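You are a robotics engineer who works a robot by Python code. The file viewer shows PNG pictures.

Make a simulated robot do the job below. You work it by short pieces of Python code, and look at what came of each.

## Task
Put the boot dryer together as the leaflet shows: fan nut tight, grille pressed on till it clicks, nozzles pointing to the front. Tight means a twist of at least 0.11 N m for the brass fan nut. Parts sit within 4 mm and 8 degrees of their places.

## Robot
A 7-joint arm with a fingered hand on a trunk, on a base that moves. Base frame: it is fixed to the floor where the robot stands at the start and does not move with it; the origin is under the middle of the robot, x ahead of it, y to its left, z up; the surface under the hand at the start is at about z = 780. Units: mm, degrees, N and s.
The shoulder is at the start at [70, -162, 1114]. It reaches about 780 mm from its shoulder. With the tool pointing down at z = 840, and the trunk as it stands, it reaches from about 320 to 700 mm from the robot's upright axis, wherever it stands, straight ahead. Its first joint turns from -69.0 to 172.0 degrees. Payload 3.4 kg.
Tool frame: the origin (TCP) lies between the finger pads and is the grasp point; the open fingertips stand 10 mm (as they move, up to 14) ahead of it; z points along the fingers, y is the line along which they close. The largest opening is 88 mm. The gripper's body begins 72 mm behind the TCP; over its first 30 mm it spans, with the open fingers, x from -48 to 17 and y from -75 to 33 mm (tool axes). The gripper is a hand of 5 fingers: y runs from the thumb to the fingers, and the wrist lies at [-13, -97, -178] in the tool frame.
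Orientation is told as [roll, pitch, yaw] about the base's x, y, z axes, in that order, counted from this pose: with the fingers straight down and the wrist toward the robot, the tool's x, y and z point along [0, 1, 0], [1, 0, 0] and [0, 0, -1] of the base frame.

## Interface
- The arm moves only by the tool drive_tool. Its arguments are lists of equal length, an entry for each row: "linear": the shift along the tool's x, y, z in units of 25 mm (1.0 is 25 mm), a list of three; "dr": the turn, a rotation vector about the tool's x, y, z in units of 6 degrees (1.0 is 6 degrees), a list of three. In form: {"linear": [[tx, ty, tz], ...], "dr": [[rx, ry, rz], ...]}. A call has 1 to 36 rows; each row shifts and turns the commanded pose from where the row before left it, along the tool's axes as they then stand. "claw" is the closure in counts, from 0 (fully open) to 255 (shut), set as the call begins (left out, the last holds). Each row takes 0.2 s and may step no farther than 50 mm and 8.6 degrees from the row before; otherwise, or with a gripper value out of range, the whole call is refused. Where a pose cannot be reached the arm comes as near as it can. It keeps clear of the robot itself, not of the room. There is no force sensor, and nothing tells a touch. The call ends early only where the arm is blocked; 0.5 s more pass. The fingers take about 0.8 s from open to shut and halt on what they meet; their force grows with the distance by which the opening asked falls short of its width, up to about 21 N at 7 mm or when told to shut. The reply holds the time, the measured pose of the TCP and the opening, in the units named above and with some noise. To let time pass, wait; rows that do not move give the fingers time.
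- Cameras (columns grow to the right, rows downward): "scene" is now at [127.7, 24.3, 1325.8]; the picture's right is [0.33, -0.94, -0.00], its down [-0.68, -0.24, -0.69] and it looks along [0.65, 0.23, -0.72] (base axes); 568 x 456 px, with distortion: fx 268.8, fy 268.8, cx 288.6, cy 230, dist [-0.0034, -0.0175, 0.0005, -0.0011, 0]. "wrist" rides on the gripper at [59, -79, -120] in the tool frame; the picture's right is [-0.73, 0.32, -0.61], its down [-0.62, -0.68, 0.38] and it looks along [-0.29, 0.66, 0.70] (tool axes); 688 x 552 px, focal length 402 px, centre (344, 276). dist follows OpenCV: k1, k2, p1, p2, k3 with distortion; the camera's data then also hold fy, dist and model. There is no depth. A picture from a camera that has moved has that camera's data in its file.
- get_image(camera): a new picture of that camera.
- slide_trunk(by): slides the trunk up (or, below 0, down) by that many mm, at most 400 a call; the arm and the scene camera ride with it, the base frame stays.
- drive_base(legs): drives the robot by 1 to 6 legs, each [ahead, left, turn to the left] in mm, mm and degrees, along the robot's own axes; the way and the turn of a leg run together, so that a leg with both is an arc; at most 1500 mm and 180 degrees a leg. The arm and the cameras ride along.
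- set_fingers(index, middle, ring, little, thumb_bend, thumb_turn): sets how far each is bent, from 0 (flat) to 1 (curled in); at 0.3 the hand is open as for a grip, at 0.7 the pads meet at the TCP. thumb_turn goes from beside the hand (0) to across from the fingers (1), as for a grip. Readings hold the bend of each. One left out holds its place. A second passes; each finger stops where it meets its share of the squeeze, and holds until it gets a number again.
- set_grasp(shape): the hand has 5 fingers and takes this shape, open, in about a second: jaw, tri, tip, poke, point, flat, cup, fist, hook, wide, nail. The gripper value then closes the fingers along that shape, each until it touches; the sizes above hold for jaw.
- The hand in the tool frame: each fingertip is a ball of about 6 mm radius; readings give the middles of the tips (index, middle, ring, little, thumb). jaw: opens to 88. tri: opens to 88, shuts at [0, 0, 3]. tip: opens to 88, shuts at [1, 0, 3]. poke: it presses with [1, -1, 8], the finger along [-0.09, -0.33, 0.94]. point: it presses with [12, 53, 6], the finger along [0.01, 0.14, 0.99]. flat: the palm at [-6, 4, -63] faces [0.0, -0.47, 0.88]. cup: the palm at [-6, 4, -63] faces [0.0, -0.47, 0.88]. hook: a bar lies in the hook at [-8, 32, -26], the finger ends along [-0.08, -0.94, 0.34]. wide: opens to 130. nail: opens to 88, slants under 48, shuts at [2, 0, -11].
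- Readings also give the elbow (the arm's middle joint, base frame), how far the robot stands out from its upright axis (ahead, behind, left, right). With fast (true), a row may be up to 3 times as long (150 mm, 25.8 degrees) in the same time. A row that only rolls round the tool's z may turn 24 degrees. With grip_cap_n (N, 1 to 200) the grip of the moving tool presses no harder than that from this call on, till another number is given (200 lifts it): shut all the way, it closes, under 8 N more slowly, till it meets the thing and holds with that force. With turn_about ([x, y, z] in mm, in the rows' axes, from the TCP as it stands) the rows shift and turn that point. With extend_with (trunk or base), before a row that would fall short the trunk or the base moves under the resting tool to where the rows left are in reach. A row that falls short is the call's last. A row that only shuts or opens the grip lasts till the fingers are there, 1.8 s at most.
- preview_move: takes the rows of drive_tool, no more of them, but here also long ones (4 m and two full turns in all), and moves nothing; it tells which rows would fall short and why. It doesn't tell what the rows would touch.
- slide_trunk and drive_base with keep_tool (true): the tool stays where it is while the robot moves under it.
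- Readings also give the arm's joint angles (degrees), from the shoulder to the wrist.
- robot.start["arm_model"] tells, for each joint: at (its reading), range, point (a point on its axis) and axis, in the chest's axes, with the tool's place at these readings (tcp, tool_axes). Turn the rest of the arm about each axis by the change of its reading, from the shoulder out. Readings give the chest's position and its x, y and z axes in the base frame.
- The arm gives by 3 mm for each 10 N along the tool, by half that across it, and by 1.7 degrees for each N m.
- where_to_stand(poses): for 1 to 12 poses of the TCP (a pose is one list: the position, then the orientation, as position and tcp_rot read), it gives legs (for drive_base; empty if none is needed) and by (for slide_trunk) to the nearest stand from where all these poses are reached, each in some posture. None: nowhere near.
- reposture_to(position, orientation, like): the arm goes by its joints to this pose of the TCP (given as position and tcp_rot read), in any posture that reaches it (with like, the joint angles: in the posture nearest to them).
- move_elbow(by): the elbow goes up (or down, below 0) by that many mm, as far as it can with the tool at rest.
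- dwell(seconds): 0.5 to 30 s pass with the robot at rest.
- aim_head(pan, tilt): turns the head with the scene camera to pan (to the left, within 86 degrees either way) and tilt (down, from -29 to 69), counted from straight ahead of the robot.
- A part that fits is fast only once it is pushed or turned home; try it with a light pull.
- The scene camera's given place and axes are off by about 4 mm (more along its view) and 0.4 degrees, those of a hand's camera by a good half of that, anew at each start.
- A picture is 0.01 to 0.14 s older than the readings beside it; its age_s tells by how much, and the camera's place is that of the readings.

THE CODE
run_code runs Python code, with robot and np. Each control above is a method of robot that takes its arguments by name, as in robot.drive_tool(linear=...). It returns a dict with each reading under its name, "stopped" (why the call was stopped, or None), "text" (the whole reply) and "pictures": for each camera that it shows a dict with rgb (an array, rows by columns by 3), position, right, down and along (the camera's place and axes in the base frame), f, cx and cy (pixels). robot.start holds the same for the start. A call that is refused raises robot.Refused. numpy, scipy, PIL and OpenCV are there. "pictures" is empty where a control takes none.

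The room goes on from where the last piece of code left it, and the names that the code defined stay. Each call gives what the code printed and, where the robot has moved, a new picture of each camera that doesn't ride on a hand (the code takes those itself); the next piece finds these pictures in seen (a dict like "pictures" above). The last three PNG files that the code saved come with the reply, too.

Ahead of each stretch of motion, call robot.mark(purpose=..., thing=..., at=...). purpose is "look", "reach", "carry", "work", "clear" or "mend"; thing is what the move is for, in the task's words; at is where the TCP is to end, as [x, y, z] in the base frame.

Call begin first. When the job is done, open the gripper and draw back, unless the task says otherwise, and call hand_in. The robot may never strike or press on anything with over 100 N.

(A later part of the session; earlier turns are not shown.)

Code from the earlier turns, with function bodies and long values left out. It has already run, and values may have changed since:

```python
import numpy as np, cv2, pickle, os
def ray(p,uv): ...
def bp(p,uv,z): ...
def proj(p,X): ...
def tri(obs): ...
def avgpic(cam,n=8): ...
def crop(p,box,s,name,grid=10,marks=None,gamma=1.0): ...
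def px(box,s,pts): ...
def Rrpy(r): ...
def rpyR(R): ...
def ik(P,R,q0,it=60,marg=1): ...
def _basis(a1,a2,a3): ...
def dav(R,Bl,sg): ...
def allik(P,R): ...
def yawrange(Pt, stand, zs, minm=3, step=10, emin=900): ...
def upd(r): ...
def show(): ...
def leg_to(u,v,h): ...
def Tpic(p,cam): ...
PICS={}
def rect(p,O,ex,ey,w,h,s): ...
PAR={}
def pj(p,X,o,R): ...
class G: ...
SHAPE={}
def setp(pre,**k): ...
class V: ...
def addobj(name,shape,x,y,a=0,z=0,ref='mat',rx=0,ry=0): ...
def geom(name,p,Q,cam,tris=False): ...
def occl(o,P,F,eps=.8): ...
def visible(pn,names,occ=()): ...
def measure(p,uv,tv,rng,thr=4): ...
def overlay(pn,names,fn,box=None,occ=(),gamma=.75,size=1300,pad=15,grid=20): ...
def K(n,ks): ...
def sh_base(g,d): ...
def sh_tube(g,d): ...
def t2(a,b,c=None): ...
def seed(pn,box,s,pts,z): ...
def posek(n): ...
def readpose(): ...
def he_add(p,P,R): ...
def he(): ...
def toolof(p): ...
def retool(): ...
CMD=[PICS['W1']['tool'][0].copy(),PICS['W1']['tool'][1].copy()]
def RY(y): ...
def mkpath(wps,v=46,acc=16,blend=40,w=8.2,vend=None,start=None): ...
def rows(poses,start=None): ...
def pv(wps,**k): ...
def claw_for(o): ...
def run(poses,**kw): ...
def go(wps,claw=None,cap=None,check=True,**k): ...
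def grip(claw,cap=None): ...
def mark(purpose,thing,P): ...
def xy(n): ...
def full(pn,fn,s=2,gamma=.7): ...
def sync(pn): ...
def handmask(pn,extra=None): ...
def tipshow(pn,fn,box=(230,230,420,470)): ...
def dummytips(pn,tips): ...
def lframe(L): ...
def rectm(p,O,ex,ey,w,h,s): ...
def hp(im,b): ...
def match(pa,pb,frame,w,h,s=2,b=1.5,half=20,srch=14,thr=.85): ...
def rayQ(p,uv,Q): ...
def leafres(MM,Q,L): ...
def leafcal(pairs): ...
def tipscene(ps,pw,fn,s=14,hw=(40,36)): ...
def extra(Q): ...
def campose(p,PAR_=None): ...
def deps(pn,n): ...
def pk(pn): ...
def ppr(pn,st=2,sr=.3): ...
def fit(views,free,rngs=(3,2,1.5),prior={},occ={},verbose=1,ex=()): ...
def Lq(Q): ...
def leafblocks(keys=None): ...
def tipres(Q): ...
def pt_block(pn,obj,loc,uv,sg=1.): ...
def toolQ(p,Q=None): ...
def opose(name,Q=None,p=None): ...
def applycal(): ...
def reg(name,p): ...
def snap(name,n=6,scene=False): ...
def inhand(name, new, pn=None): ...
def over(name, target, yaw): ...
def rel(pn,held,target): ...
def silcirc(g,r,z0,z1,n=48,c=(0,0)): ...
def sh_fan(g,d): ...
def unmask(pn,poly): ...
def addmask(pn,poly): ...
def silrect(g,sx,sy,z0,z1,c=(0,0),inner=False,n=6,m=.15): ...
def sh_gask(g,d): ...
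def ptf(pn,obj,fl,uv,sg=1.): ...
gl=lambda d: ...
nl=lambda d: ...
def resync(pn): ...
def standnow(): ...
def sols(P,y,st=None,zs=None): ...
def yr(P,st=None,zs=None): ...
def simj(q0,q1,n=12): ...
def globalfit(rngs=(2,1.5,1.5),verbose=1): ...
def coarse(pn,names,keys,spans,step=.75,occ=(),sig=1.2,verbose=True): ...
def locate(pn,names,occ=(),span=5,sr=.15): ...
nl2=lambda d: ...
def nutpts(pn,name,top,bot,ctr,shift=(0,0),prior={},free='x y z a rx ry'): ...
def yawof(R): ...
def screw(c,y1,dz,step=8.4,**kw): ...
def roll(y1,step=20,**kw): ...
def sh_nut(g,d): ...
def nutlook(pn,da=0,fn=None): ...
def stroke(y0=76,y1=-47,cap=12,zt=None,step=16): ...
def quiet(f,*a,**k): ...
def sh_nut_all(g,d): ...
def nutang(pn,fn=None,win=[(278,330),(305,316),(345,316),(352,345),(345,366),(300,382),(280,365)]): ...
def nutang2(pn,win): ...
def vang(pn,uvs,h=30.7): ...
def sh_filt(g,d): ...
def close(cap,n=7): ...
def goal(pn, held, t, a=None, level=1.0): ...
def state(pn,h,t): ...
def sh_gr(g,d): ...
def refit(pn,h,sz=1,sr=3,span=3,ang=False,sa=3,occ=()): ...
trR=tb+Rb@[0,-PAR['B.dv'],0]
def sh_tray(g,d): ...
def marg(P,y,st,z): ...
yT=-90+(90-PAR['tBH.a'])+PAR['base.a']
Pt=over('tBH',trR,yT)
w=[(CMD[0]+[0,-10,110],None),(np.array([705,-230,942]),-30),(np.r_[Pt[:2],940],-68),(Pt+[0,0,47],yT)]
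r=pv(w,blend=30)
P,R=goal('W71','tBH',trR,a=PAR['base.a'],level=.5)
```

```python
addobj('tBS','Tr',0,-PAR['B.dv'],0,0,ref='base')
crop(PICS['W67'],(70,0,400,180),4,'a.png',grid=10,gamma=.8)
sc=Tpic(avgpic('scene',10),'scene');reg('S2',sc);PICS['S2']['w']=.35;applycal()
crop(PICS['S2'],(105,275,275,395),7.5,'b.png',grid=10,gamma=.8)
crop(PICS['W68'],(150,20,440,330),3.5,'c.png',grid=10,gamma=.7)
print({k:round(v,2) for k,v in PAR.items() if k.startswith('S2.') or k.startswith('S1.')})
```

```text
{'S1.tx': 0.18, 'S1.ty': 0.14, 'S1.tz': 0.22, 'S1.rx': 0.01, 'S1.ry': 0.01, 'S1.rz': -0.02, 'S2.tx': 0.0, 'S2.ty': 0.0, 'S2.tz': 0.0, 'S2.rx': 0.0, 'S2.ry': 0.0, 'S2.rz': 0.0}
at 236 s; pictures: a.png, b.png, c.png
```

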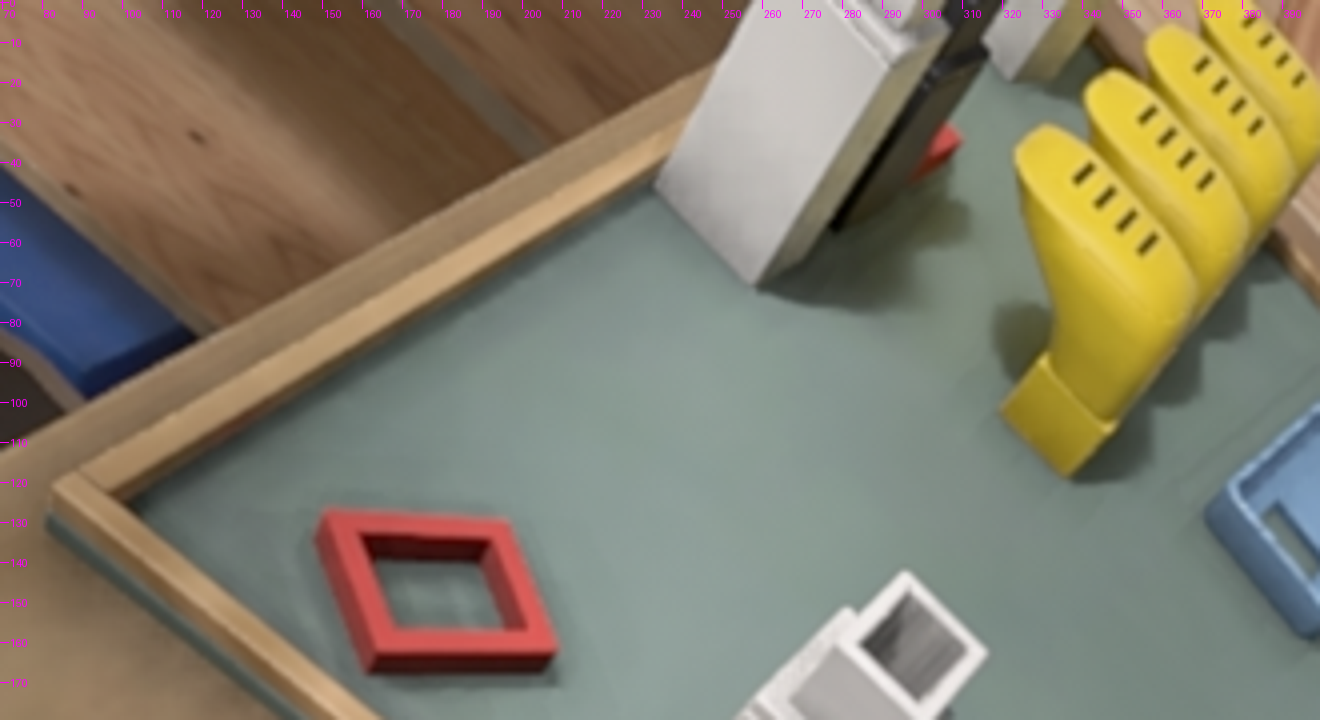

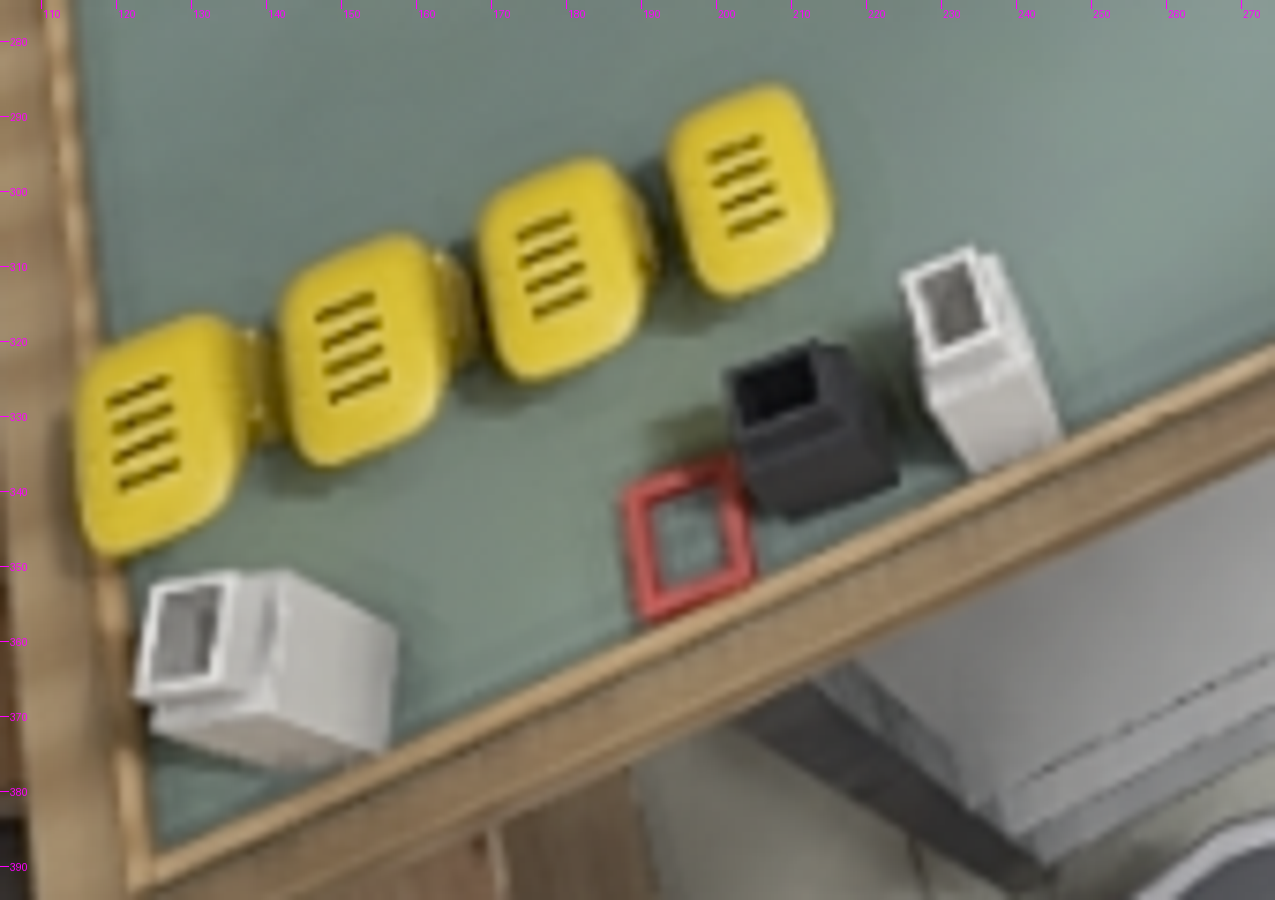

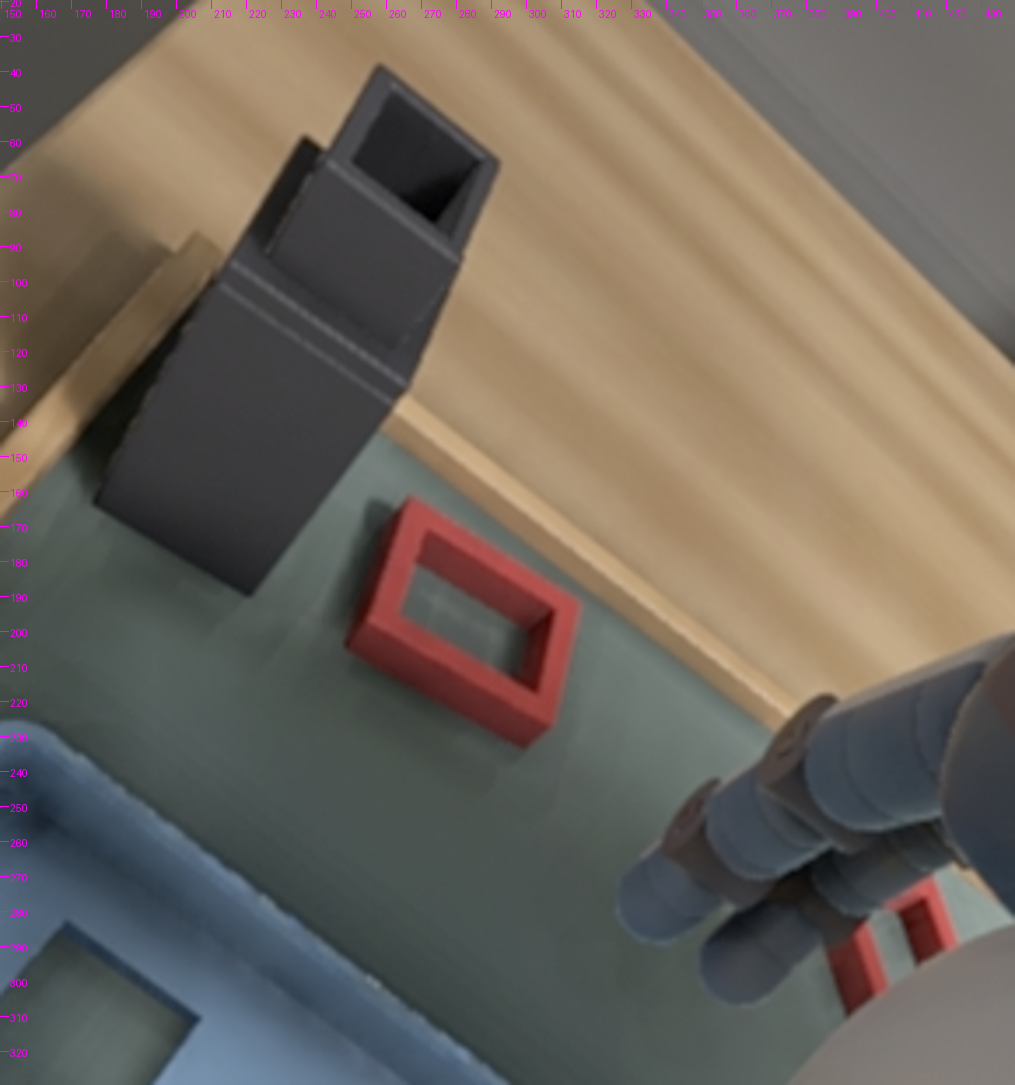

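```python
p=PICS['W67']
print('front rim foot',bp(p,px((70,0),4,[[135,505],[400,345],[650,195]]),786.64))
print('rim top inner',bp(p,px((70,0),4,[[115,490],[400,330],[660,165]]),791.6))
p=PICS['W68']
print('back rim foot',bp(p,px((150,20),3.5,[[385,432],[600,595],[770,728]]),786.64))
print('left rim foot',bp(p,px((150,20),3.5,[[3,515],[70,440]]),786.64))
crop(PICS['W63'],(100,0,380,150),4.5,'a.png',grid=10,gamma=.8)
crop(PICS['W61'],(60,0,420,260),3.5,'b.png',grid=10,gamma=.8)
crop(PICS['W64'],(320,0,440,120),9,'c.png',grid=10,gamma=.9)
```

```text
front rim foot [[527.76 -94.05 786.64]
 [528.38 -16.32 786.64]
 [529.37  86.34 786.64]]
rim top inner [[525.99 -98.08 791.6 ]
 [527.91 -18.15 791.6 ]
 [526.67  91.54 791.6 ]]
back rim foot [[874.45 308.13 786.64]
 [874.44 257.31 786.64]
 [873.36 211.08 786.64]]
left rim foot [[807.85 348.01 786.64]
 [827.7  347.46 786.64]]
at 236 s; pictures: a.png, b.png, c.png
```

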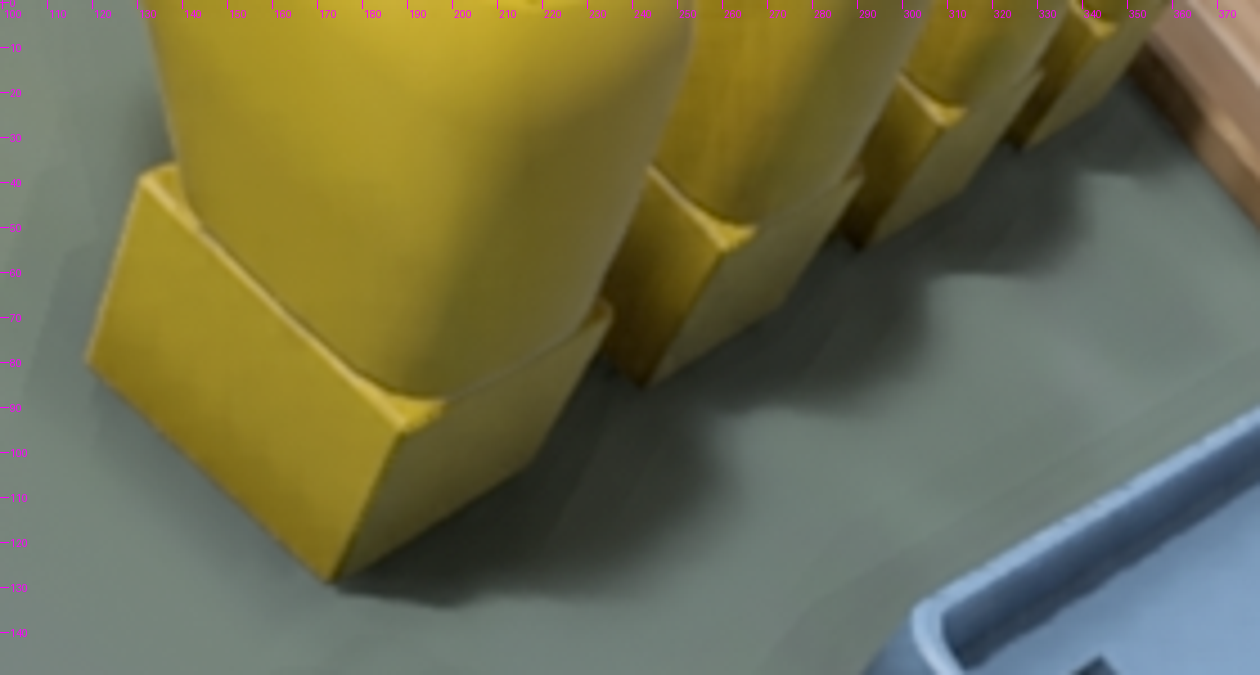

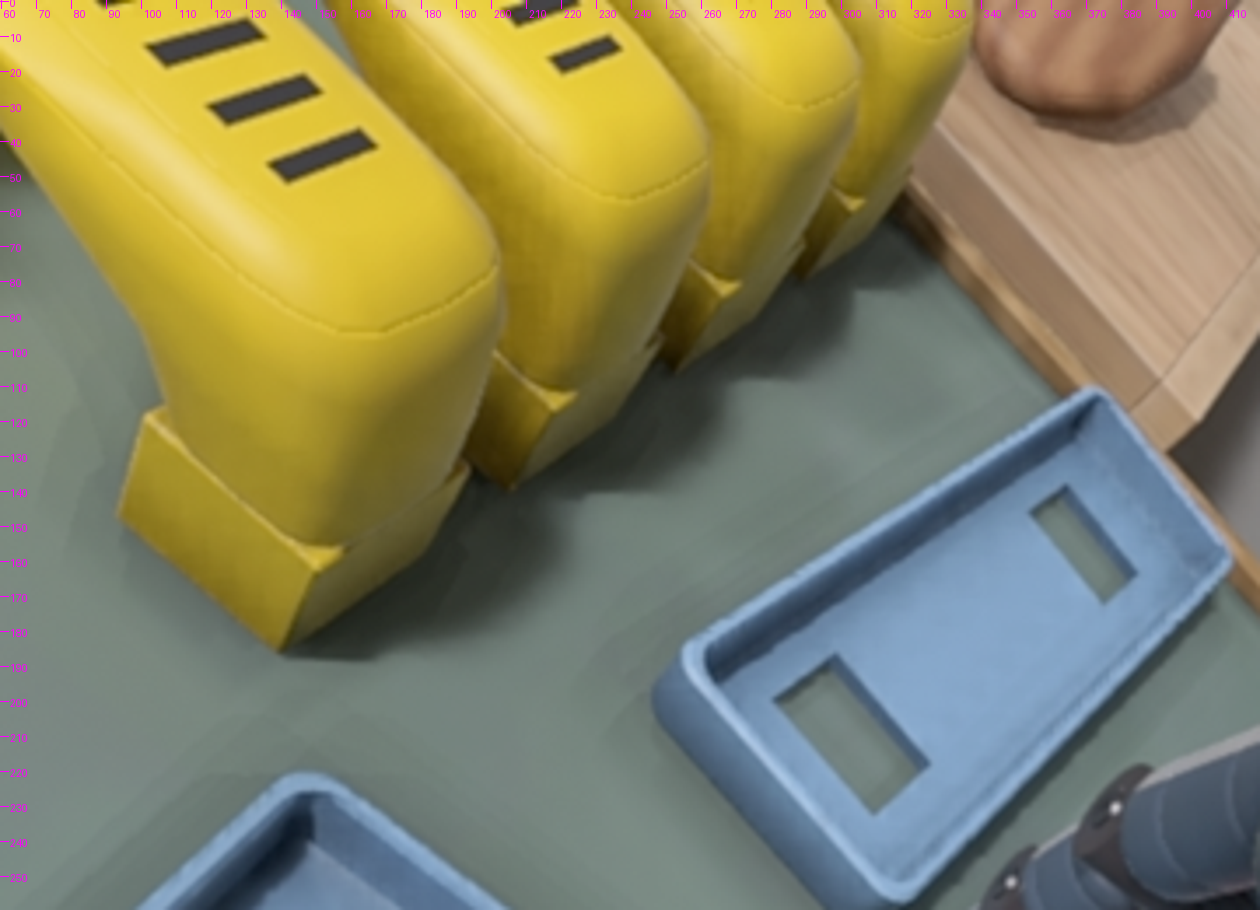

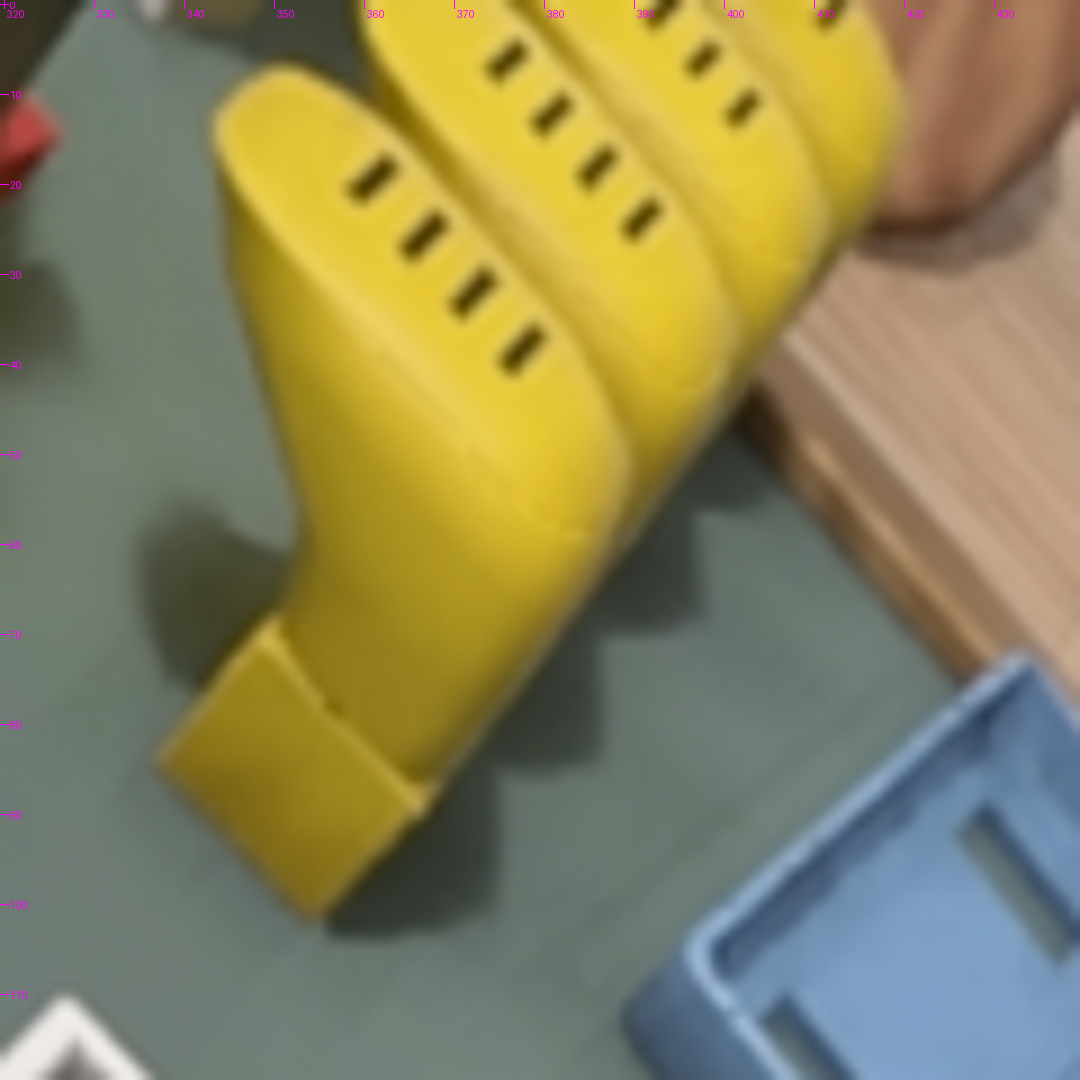

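```python
p=PICS['W63']
print('n1 foot',bp(p,px((100,0),4.5,[[88,362],[332,583],[527,465]]),786.64))
print('n2,3,4 rear right foot',bp(p,px((100,0),4.5,[[645,387],[860,250],[1022,150]]),786.64))
print('blocktop',tri([(p,px((100,0),4.5,[[403,432]])[0]),(PICS['W61'],px((60,0),3.5,[[316,570]])[0]),(PICS['W64'],px((320,0),9,[[418,812]])[0])]))
for a,b in (([322,156],[522,348]),([264,99],[472,293]),([205,43],[423,237])):
    print('slot',tri([(PICS['W61'],px((60,0),3.5,[a])[0]),(PICS['W64'],px((320,0),9,[b])[0])]))
print('slot corners',bp(PICS['W61'],px((60,0),3.5,[[267,164],[287,184],[378,147],[360,128]]),845))
print('seam',tri([(PICS['W61'],px((60,0),3.5,[[365,331]])[0]),(PICS['W64'],px((320,0),9,[[570,528]])[0])]))
```

```text
n1 foot [[626.73 132.05 786.64]
 [653.24 132.32 786.64]
 [653.68 163.58 786.64]]
n2,3,4 rear right foot [[653.41 187.44 786.64]
 [653.33 242.07 786.64]
 [653.63 297.25 786.64]]
blocktop (array([653.26, 131.89, 806.98]), [0.46495111673332273, 0.562242377128353, 0.38976572159697925])
slot (array([627.86, 148.3 , 845.77]), [0.12827991657174867, 0.05065236684082337])
slot (array([619.79, 148.38, 845.67]), [0.45328508840123605, 0.1765371085745997])
slot (array([611.93, 148.22, 845.7 ]), [0.3655321118810183, 0.14019849175857046])
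slot corners [[626.   141.69 845.  ]
 [628.8  141.58 845.  ]
 [628.72 157.54 845.  ]
 [625.93 157.71 845.  ]]
seam (array([644.76, 137.02, 840.9 ]), [0.05324315624128754, 0.021225534974324313])
at 236 s; pictures: none, as the robot has not moved
```

```python
def seam_pts(d,n=40,s=1.,z=None):
    a=np.arange(n)*2*np.pi/n+.01;e=2/d.p;c,sn=np.cos(a),np.sin(a)
    return np.c_[d.cu+s*d.au*np.sign(c)*abs(c)**e,s*d.av*np.sign(sn)*abs(sn)**e,np.full(n,d.hs if z is None else z)]
def sh_noz(g,d):
    g.box(d.su,d.sv,0,d.hb,n=6,top=False)
    for i in range(4):
        c=(d.s0-i*d.ds,0);C=g.rc(d.wu,d.wv,d.h,c)
        g.line(C[1],C[2],4,.2);g.line(C[3],C[0],4,.2);g.line(C[0],C[1],1,.5);g.line(C[2],C[3],1,.5)
    if g.tris:
        N=16;S=seam_pts(d,N);T=seam_pts(d,N,.8,d.h-.5);a=np.arange(N)*2*np.pi/N+.01;Bm=np.c_[12*np.sign(np.cos(a))*abs(np.cos(a))**.6,15*np.sign(np.sin(a))*abs(np.sin(a))**.6,np.full(N,d.hb+6)];B0=Bm-[0,0,6];c=np.array([d.cu,0,d.h-.5])
        for i in range(N):
            j=(i+1)%N;g.quad(S[i],S[j],T[j],T[i]);g.quad(Bm[i],Bm[j],S[j],S[i]);g.quad(B0[i],B0[j],Bm[j],Bm[i]);g.quad(T[i],T[j],c,c+[1e-3,0,0])
SHAPE['Nz']=sh_noz
setp('Nz',su=26.5,sv=32.5,hb=20,h=59.1,s0=-12.1,ds=8,wu=2.9,wv=16,cu=-20,au=33.5,av=21,hs=54,p=3.5)
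for i in range(4): addobj('n%d'%(i+1),'Nz',640,148.3+55*i,0)
NZ=['n1','n2','n3','n4']
for k in pk('S2'):PAR[k]=0.
fit({'S2':['w1','w2','w3','w4','k1','k2','g1','g2','g3','g4','base']},pk('S2'),rngs=(3,2,1.5),prior=ppr('S2',3,.3),occ={'S2':['grS','tAS','tBS']+NZ})
vw={pn:NZ for pn in['W45','W61','W62','W63','W64','W67','S1','S2']}
fr=K('Nz','su sv hb h s0 ds wu wv')+sum([posek(n) for n in NZ],[])
fit(vw,fr,rngs=(3,2,1.5),prior={'Nz.hb':(20,.3)})
overlay('W61',NZ,'a.png');overlay('W45',NZ,'b.png')
p=PICS['S2'];V_=V(PAR,'Nz')
crop(p,(105,275,275,395),7.5,'c.png',grid=10,gamma=.8,marks=[proj(p,seam_pts(V_)@opose(n)[0].T+xy(n)) for n in NZ])
```

```text
[S2] tx=0.21(1.2) ty=-0.02(1.3) tz=-0.49(1.1) rx=0.02 ry=-0.03 rz=-0.03
S2/w1 n73 0.26 | S2/w2 n80 0.30 | S2/w3 n75 0.16 | S2/w4 n79 0.39 | S2/k1 n61 0.32 | S2/k2 n65 0.18 | S2/g1 n72 0.29 | S2/g2 n72 0.31 | S2/g3 n71 0.32 | S2/g4 n70 0.28 | S2/base n250 0.43
 [Nz] su=26.87 sv=32.58(0.3) hb=20.00(0.3) h=59.02 s0=-12.28 ds=7.98 wu=2.55 wv=15.55 [n1] x=640.13 y=148.02 a=-1.04 [n2] x=640.26 y=203.35 a=-0.19 [n3] x=640.32 y=258.07 a=-0.49 [n4] x=640.36 y=313.00(0.3) a=-0.60
W45/n1 n66 0.16 | W45/n2 n40 0.10 | W45/n3 n43 0.11 | W45/n4 n28 0.11 | W61/n1 n60 0.22 | W61/n2 n33 0.13 | W61/n3 n19 0.06 | W61/n4 n16 0.03 | W62/n1 n30 0.19 | W62/n2 n18 0.11 | W62/n3 n18 0.09 | W62/n4 n17 0.11 | W63/n1 n30 0.16 | W63/n2 n18 0.07 | W63/n3 n18 0.09 | W63/n4 n18 0.10 | W64/n1 n58 0.23 | W64/n2 n40 0.11 | W64/n3 n20 0.11 | W67/n1 n58 0.15 | W67/n2 n40 0.05 | W67/n3 n40 0.04 | W67/n4 n40 0.09
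at 236 s; pictures: a.png, b.png, c.png
```

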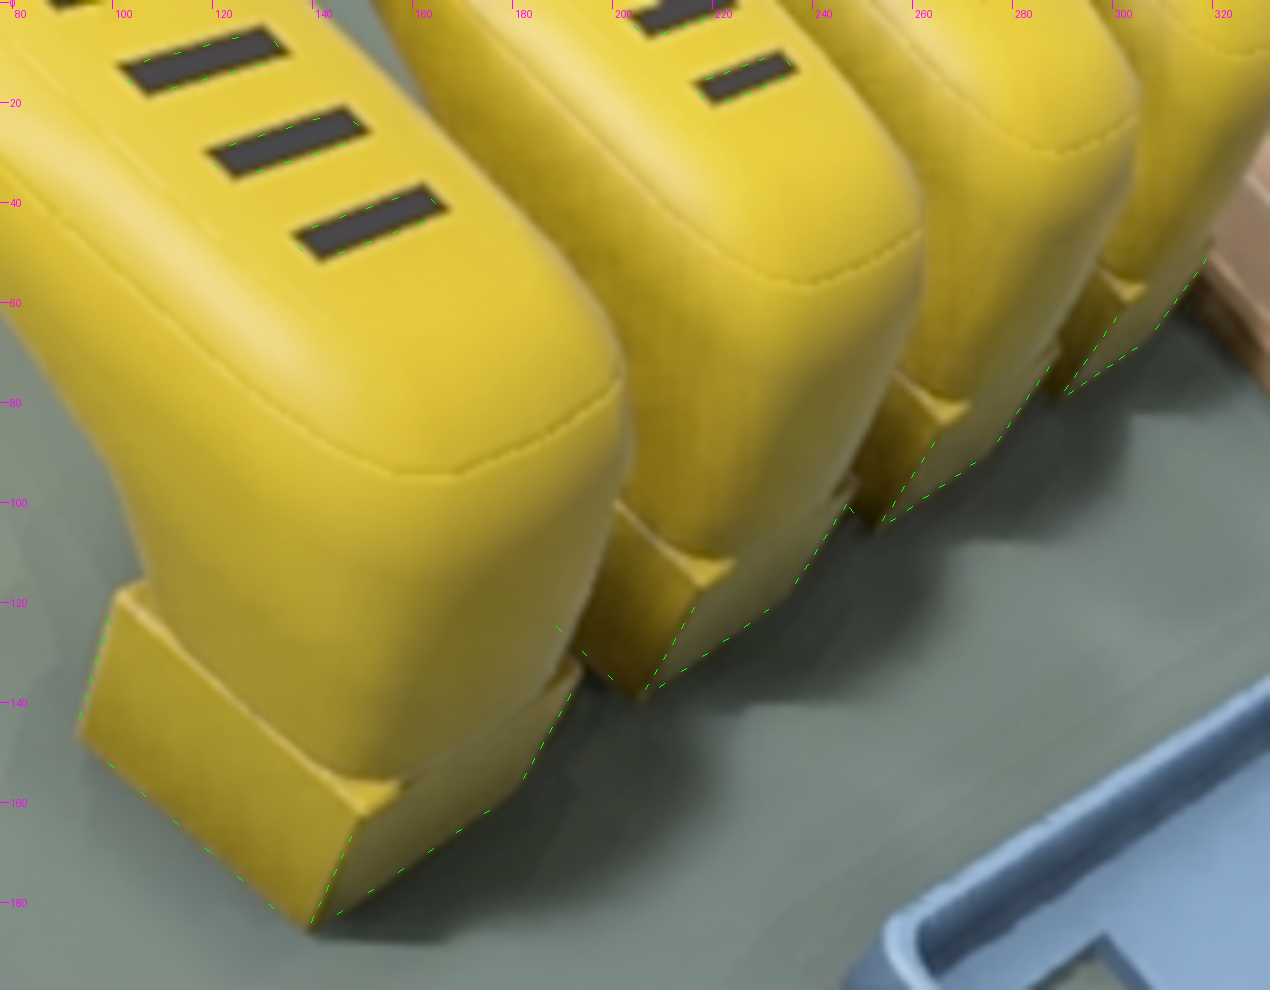

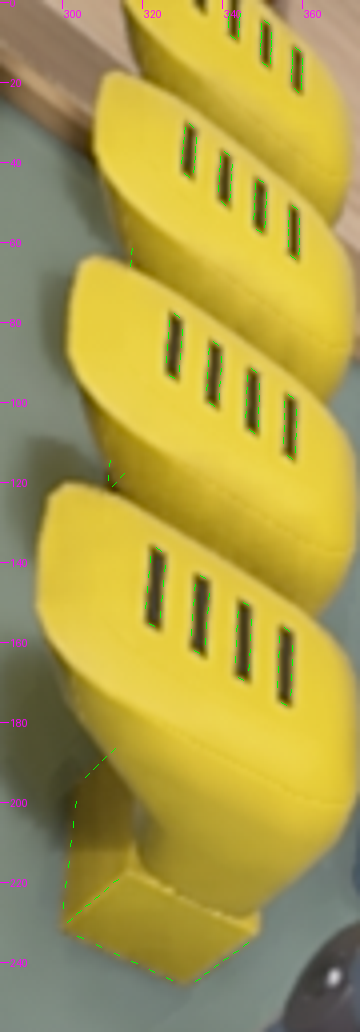

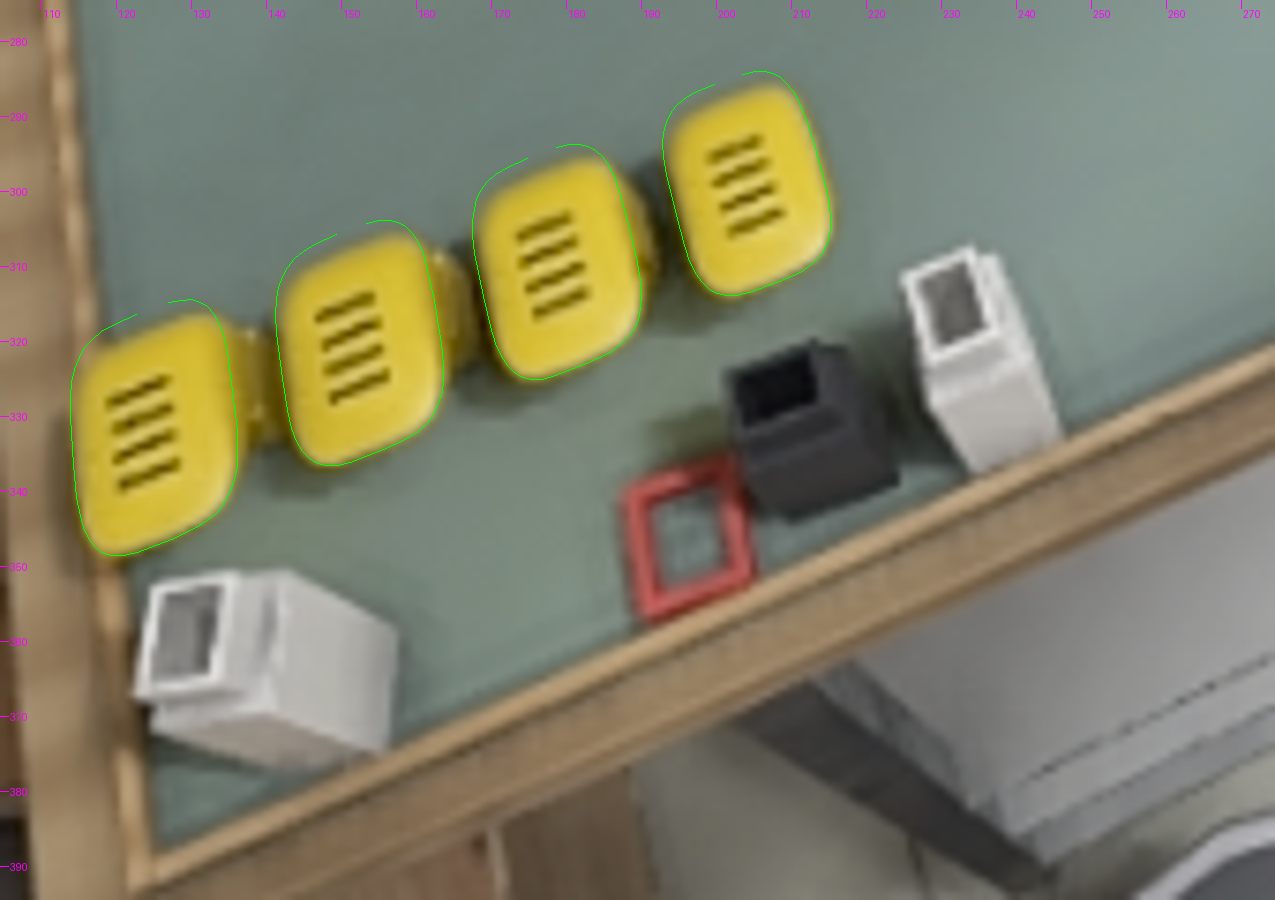

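```python
setp('Nz',cu=-21.8,au=31.8,av=20.7)
for k,p in PICS.items():
    if p['cam']=='wrist' and 'tips' in p: print(k,round(float(p['tips'][0][1]-p['tips'][4][1]-12),1),p['tips'][0],p['tips'][2],p['tips'][4],round(float(p['tool'][0][2]),1),round(yawof(p['tool'][1])))
```

```text
W0 86.7 [ 4.6 48.2  2.2] [-22.7  50.3  -0.4] [  0.4 -50.5   0.7] 1024.5 -13
W1 86.7 [ 4.6 48.2  2.2] [-22.7  50.3  -0.4] [  0.4 -50.5   0.7] 1024.7 11
W2 36.5 [ 6.1 24.1  2.9] [-21.2  -5.8 -46. ] [ -0.1 -24.4   2.6] 845.4 0
W3 36.5 [ 6.1 24.1  2.9] [-21.2  -5.8 -46. ] [ -0.1 -24.4   2.6] 807.4 0
W3b 36.5 [ 6.1 24.1  2.9] [-21.2  -5.8 -46. ] [ -0.1 -24.4   2.6] 807.1 0
W4 16.8 [ 7.2 15.4  3.7] [-21.2  -5.8 -46. ] [  0.4 -13.4   2.7] 807.6 0
W5 4.4 [6.9 9.8 2.2] [-21.7  -3.  -55.2] [-0.4 -6.6  1.1] 899.8 -20
W6 3.4 [7.  8.8 2. ] [-21.7  -3.  -55.2] [-0.4 -6.6  1.1] 883.9 -20
W7 4.3 [7.3 9.7 2. ] [-21.7  -3.  -55.2] [-0.4 -6.6  1.1] 871.1 -20
W8 4.0 [6.1 8.6 2.6] [-21.7  -3.  -55.2] [-1.  -7.4  0.2] 855.4 -20
W9 30.8 [ 6.6 23.4  2.6] [-21.9  -6.  -47.2] [  0.4 -19.4   2.4] 856.0 -20
W10 30.4 [ 6.3 20.8  3.9] [-20.7  -5.6 -46.2] [ -0.8 -21.6   3.1] 836.7 25
W11 30.4 [ 6.3 20.8  3.9] [-20.7  -5.6 -46.2] [ -0.8 -21.6   3.1] 854.8 76
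W12 30.4 [ 6.3 20.8  3.9] [-20.7  -5.6 -46.2] [ -0.8 -21.6   3.1] 797.4 78
W13 15.7 [ 7.4 11.5  3.2] [-20.7  -5.6 -46.2] [  0.2 -16.2   3. ] 797.3 78
W14 14.4 [ 8.1 12.   2.7] [-21.3  -4.3 -55.9] [  0.  -14.4   2.3] 881.5 70
W15 13.5 [ 6.8 11.1  2.2] [-21.3  -4.3 -55.9] [  0.  -14.4   2.3] 868.1 70
W16 12.2 [7.4 9.8 3.2] [-21.3  -4.3 -55.9] [  0.  -14.4   2.3] 867.8 -45
W17 13.3 [ 6.8 10.9  3.3] [-21.3  -4.3 -55.9] [  0.  -14.4   2.3] 869.3 -45
W17b 13.3 [ 6.8 10.9  3.3] [-21.3  -4.3 -55.9] [  0.  -14.4   2.3] 869.3 -45
W18 13.8 [ 7.1 12.3  3.7] [-21.2  -4.4 -54.6] [ -1.1 -13.5   1.6] 866.9 -47
W19 12.7 [ 8.1 11.6  2.7] [-21.7  -4.5 -54. ] [ -1.2 -13.1   2.2] 866.4 -47
W20 14.6 [ 8.7 12.1  2.8] [-20.9  -3.5 -54.4] [ -1.2 -14.5   1.7] 866.6 -47
W21 13.2 [ 8.  11.4  2.9] [-20.8  -4.  -54.5] [ -1.8 -13.8   3.2] 865.5 -47
W22 13.2 [ 8.3 11.4  3.4] [-21.   -3.5 -55.3] [  0.1 -13.8   2.8] 865.2 -47
W23 14.9 [ 6.3 13.5  3.4] [-20.9  -3.7 -54.4] [ -1.  -13.4   1.9] 865.2 -47
W24 13.9 [ 8.4 11.9  3. ] [-21.4  -3.8 -54.8] [ -0.6 -14.    2.5] 864.5 -47
W25 13.9 [ 7.5 12.3  3.1] [-21.   -4.2 -53.9] [ -0.2 -13.6   1.7] 864.6 -47
W26 14.2 [ 8.1 11.7  3.9] [-20.5  -4.  -55.7] [ -2.3 -14.5   2.7] 865.7 -47
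W27 13.3 [ 8.5 11.3  4.3] [-21.3  -3.9 -55.2] [ -0.6 -14.    1.9] 865.2 -47
W28 12.9 [ 8.2 10.8  4.1] [-20.8  -4.4 -55.2] [ -1.  -14.1   2. ] 865.5 -47
W29 8.9 [ 7.6 12.2  2.8] [-20.9  -3.6 -54.5] [-7.1 -8.7  0.9] 864.5 -47
W30 34.2 [ 7.2 23.   3.3] [-20.6  -6.2 -46.3] [  0.2 -23.2   3. ] 866.8 20
W31 15.8 [ 6.6 11.8  2.8] [-20.6  -6.4 -48.2] [ -0.2 -16.    2.2] 862.9 20
W32 12.3 [ 8.  11.1  2.6] [-21.6  -3.5 -54.6] [ -3.4 -13.2   1.9] 863.0 -2
W33 12.5 [ 5.8 11.8  2.4] [-21.6  -3.5 -54.6] [ -3.9 -12.7   0.4] 862.5 -22
W34 9.5 [ 9.8 11.1  3.1] [-21.6  -3.5 -54.6] [ -3.  -10.4   1.2] 862.5 -39
W35 32.6 [ 7.5 21.5  3. ] [-21.2  -5.6 -46.5] [ -0.2 -23.1   1.8] 864.3 -38
W36 32.6 [ 7.5 21.5  3. ] [-21.2  -5.6 -46.5] [ -0.2 -23.1   1.8] 863.9 0
W37 9.3 [7.1 5.3 2.6] [-21.2  -5.6 -46.5] [  0.6 -16.    2.6] 863.1 0
W38 -15.4 [ 4.6 -0.1  2.3] [-21.2  -4.5 -55.1] [-2.   3.3 -2.9] 862.5 -30
W39 31.2 [ 7.2 20.7  2.5] [-21.   -5.9 -46.9] [ -0.5 -22.5   3.1] 863.7 -30
W40 8.4 [7.3 6.5 3.2] [-21.3  -3.4 -55.8] [ -3.8 -13.9   1.6] 863.2 -37
W41 32.5 [ 7.1 21.7  3.4] [-21.4  -6.  -46.7] [  0.8 -22.8   2.1] 864.2 -37
W42 19.7 [ 7.1 21.7  3.4] [-21.4  -6.  -46.7] [  2.6 -10.    2.4] 863.8 0
W43 20.9 [ 7.1 21.7  3.4] [-21.4  -6.  -46.7] [ -1.3 -11.2   3.3] 864.1 -34
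W44 30.4 [ 7.  24.2  2. ] [-21.4  -6.  -46.7] [ -2.1 -18.2   3.5] 864.0 -34
W45 27.1 [ 7.4 19.4  3.4] [-21.4  -6.  -46.7] [  0.2 -19.7   2.3] 860.2 68
W46 27.1 [ 7.4 19.4  3.4] [-21.4  -6.  -46.7] [  0.2 -19.7   2.3] 812.6 68
W47 6.7 [7.6 6.1 3.7] [-20.8  -6.1 -49. ] [ -0.5 -12.6   2.5] 811.6 68
W48 5.6 [7.9 5.8 4.9] [-20.6  -4.8 -55. ] [  0.  -11.8   2.5] 904.9 55
W49 4.9 [8.1 4.3 3.5] [-21.3  -4.1 -55.3] [  0.5 -12.6   1.8] 891.4 55
W50 4.9 [8.1 4.3 3.5] [-21.3  -4.1 -55.3] [  0.5 -12.6   1.8] 892.3 55
W51 41.7 [ 7.6 22.4  4. ] [-21.5  -6.  -46.2] [  0.5 -31.3   2.3] 891.6 55
W52 36.3 [ 7.  23.4  3.6] [-21.5  -6.  -46.2] [  0.7 -24.9   3.1] 874.0 35
W53 16.5 [ 8.8 12.   3.8] [-21.1  -6.2 -52.5] [ -1.1 -16.5   2.7] 831.0 35
W54 16.7 [ 4.8 13.7  3.8] [-20.5  -3.6 -54.9] [  3.8 -15.    1.9] 930.5 35
W55 13.6 [ 9.2 11.6  2.2] [-20.5  -3.6 -54.9] [ -2.9 -14.    1.2] 927.6 35
W56 16.4 [ 7.3 12.   4.1] [-20.5  -3.6 -54.9] [  0.2 -16.4   2.3] 926.8 35
W57 17.1 [ 7.7 12.8  3.3] [-20.5  -3.6 -54.9] [ -0.9 -16.3   1.8] 910.4 35
W58 17.0 [ 7.7 12.8  3.3] [-20.5  -3.6 -54.9] [ -1.2 -16.2   3. ] 906.9 35
W59 15.6 [ 7.7 12.7  4.1] [-20.5  -3.6 -54.9] [ -0.9 -14.9   2.2] 906.8 35
W60 16.2 [ 9.  12.8  2.9] [-20.5  -3.6 -54.9] [ -2.  -15.4   3.4] 908.0 35
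W61 68.8 [ 7.2 39.1  3.8] [-21.2  -6.  -45.9] [  0.3 -41.7   3. ] 846.9 93
W62 68.8 [ 7.2 39.1  3.8] [-21.2  -6.  -45.9] [  0.3 -41.7   3. ] 799.2 93
W63 52.8 [ 7.3 31.6  2.2] [-19.7  -6.7 -52.3] [  0.3 -33.2   2.1] 799.3 93
W64 51.2 [ 7.3 31.6  2.2] [-21.3  -3.9 -55.4] [  0.9 -31.6   2.3] 895.3 90
W65 53.2 [ 7.3 31.6  2.2] [-21.3  -3.9 -55.4] [ -0.3 -33.6   3.5] 872.8 91
W66 53.3 [ 6.7 31.7  4.2] [-21.3  -3.9 -55.4] [ -0.3 -33.6   3.5] 848.1 91
W67 67.3 [ 7.4 39.   4. ] [-21.6  -6.2 -45.7] [  0.  -40.3   3.4] 931.3 90
W68 67.3 [ 7.4 39.   4. ] [-21.6  -6.2 -45.7] [  0.  -40.3   3.4] 843.4 -9
W69 52.4 [ 7.1 30.3  4.4] [-21.7  -6.2 -52.3] [ -0.5 -34.1   2.9] 799.1 -8
W70 50.7 [ 7.1 30.3  4.4] [-20.3  -4.4 -55.8] [ -0.6 -32.4   2.6] 897.5 -89
W71 50.7 [ 7.1 30.3  4.4] [-20.3  -4.4 -55.8] [ -0.6 -32.4   2.6] 873.9 -90
W72 50.7 [ 7.1 30.3  4.4] [-20.3  -4.4 -55.8] [ -0.6 -32.4   2.6] 847.4 -90
at 236 s; pictures: none, as the robot has not moved
```

```python
def toolproj(pn,X):
    p=PICS[pn];P,R=p['tool'];return proj(p,np.array(X,float).reshape(-1,3)@R.T+P)
def toolbp(pn,uv,x):
    p=PICS[pn];P,R=p['tool'];o=R.T@(np.array(p['position'])-P);d=ray(p,uv)@R
    return o+d*((x-o[0])/d[:,0])[:,None]
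pn='W52'
mk=[]
for y in(-60,-50,-40,-30,-20): mk.append(toolproj(pn,[[0,y,z] for z in(10,-80)]))
for z in(0,-20,-40,-60,-80): mk.append(toolproj(pn,[[0,y,z] for y in(-60,-20)]))
for y in(20,30,40,50): mk.append(toolproj(pn,[[9,y,z] for z in(10,-80)]))
for z in(0,-20,-40,-60,-80): mk.append(toolproj(pn,[[9,y,z] for y in(20,50)]))
crop(PICS[pn],(260,160,600,552),3,'a.png',grid=20,gamma=.6,marks=mk)
sc=PICS['S2'];crop(sc,(350,110,470,230),9,'b.png',grid=10,gamma=.6)
crop(PICS['W61s'],(160,140,290,270),8,'c.png',grid=10,gamma=.6)
```

```text
at 236 s; pictures: a.png, b.png, c.png
```

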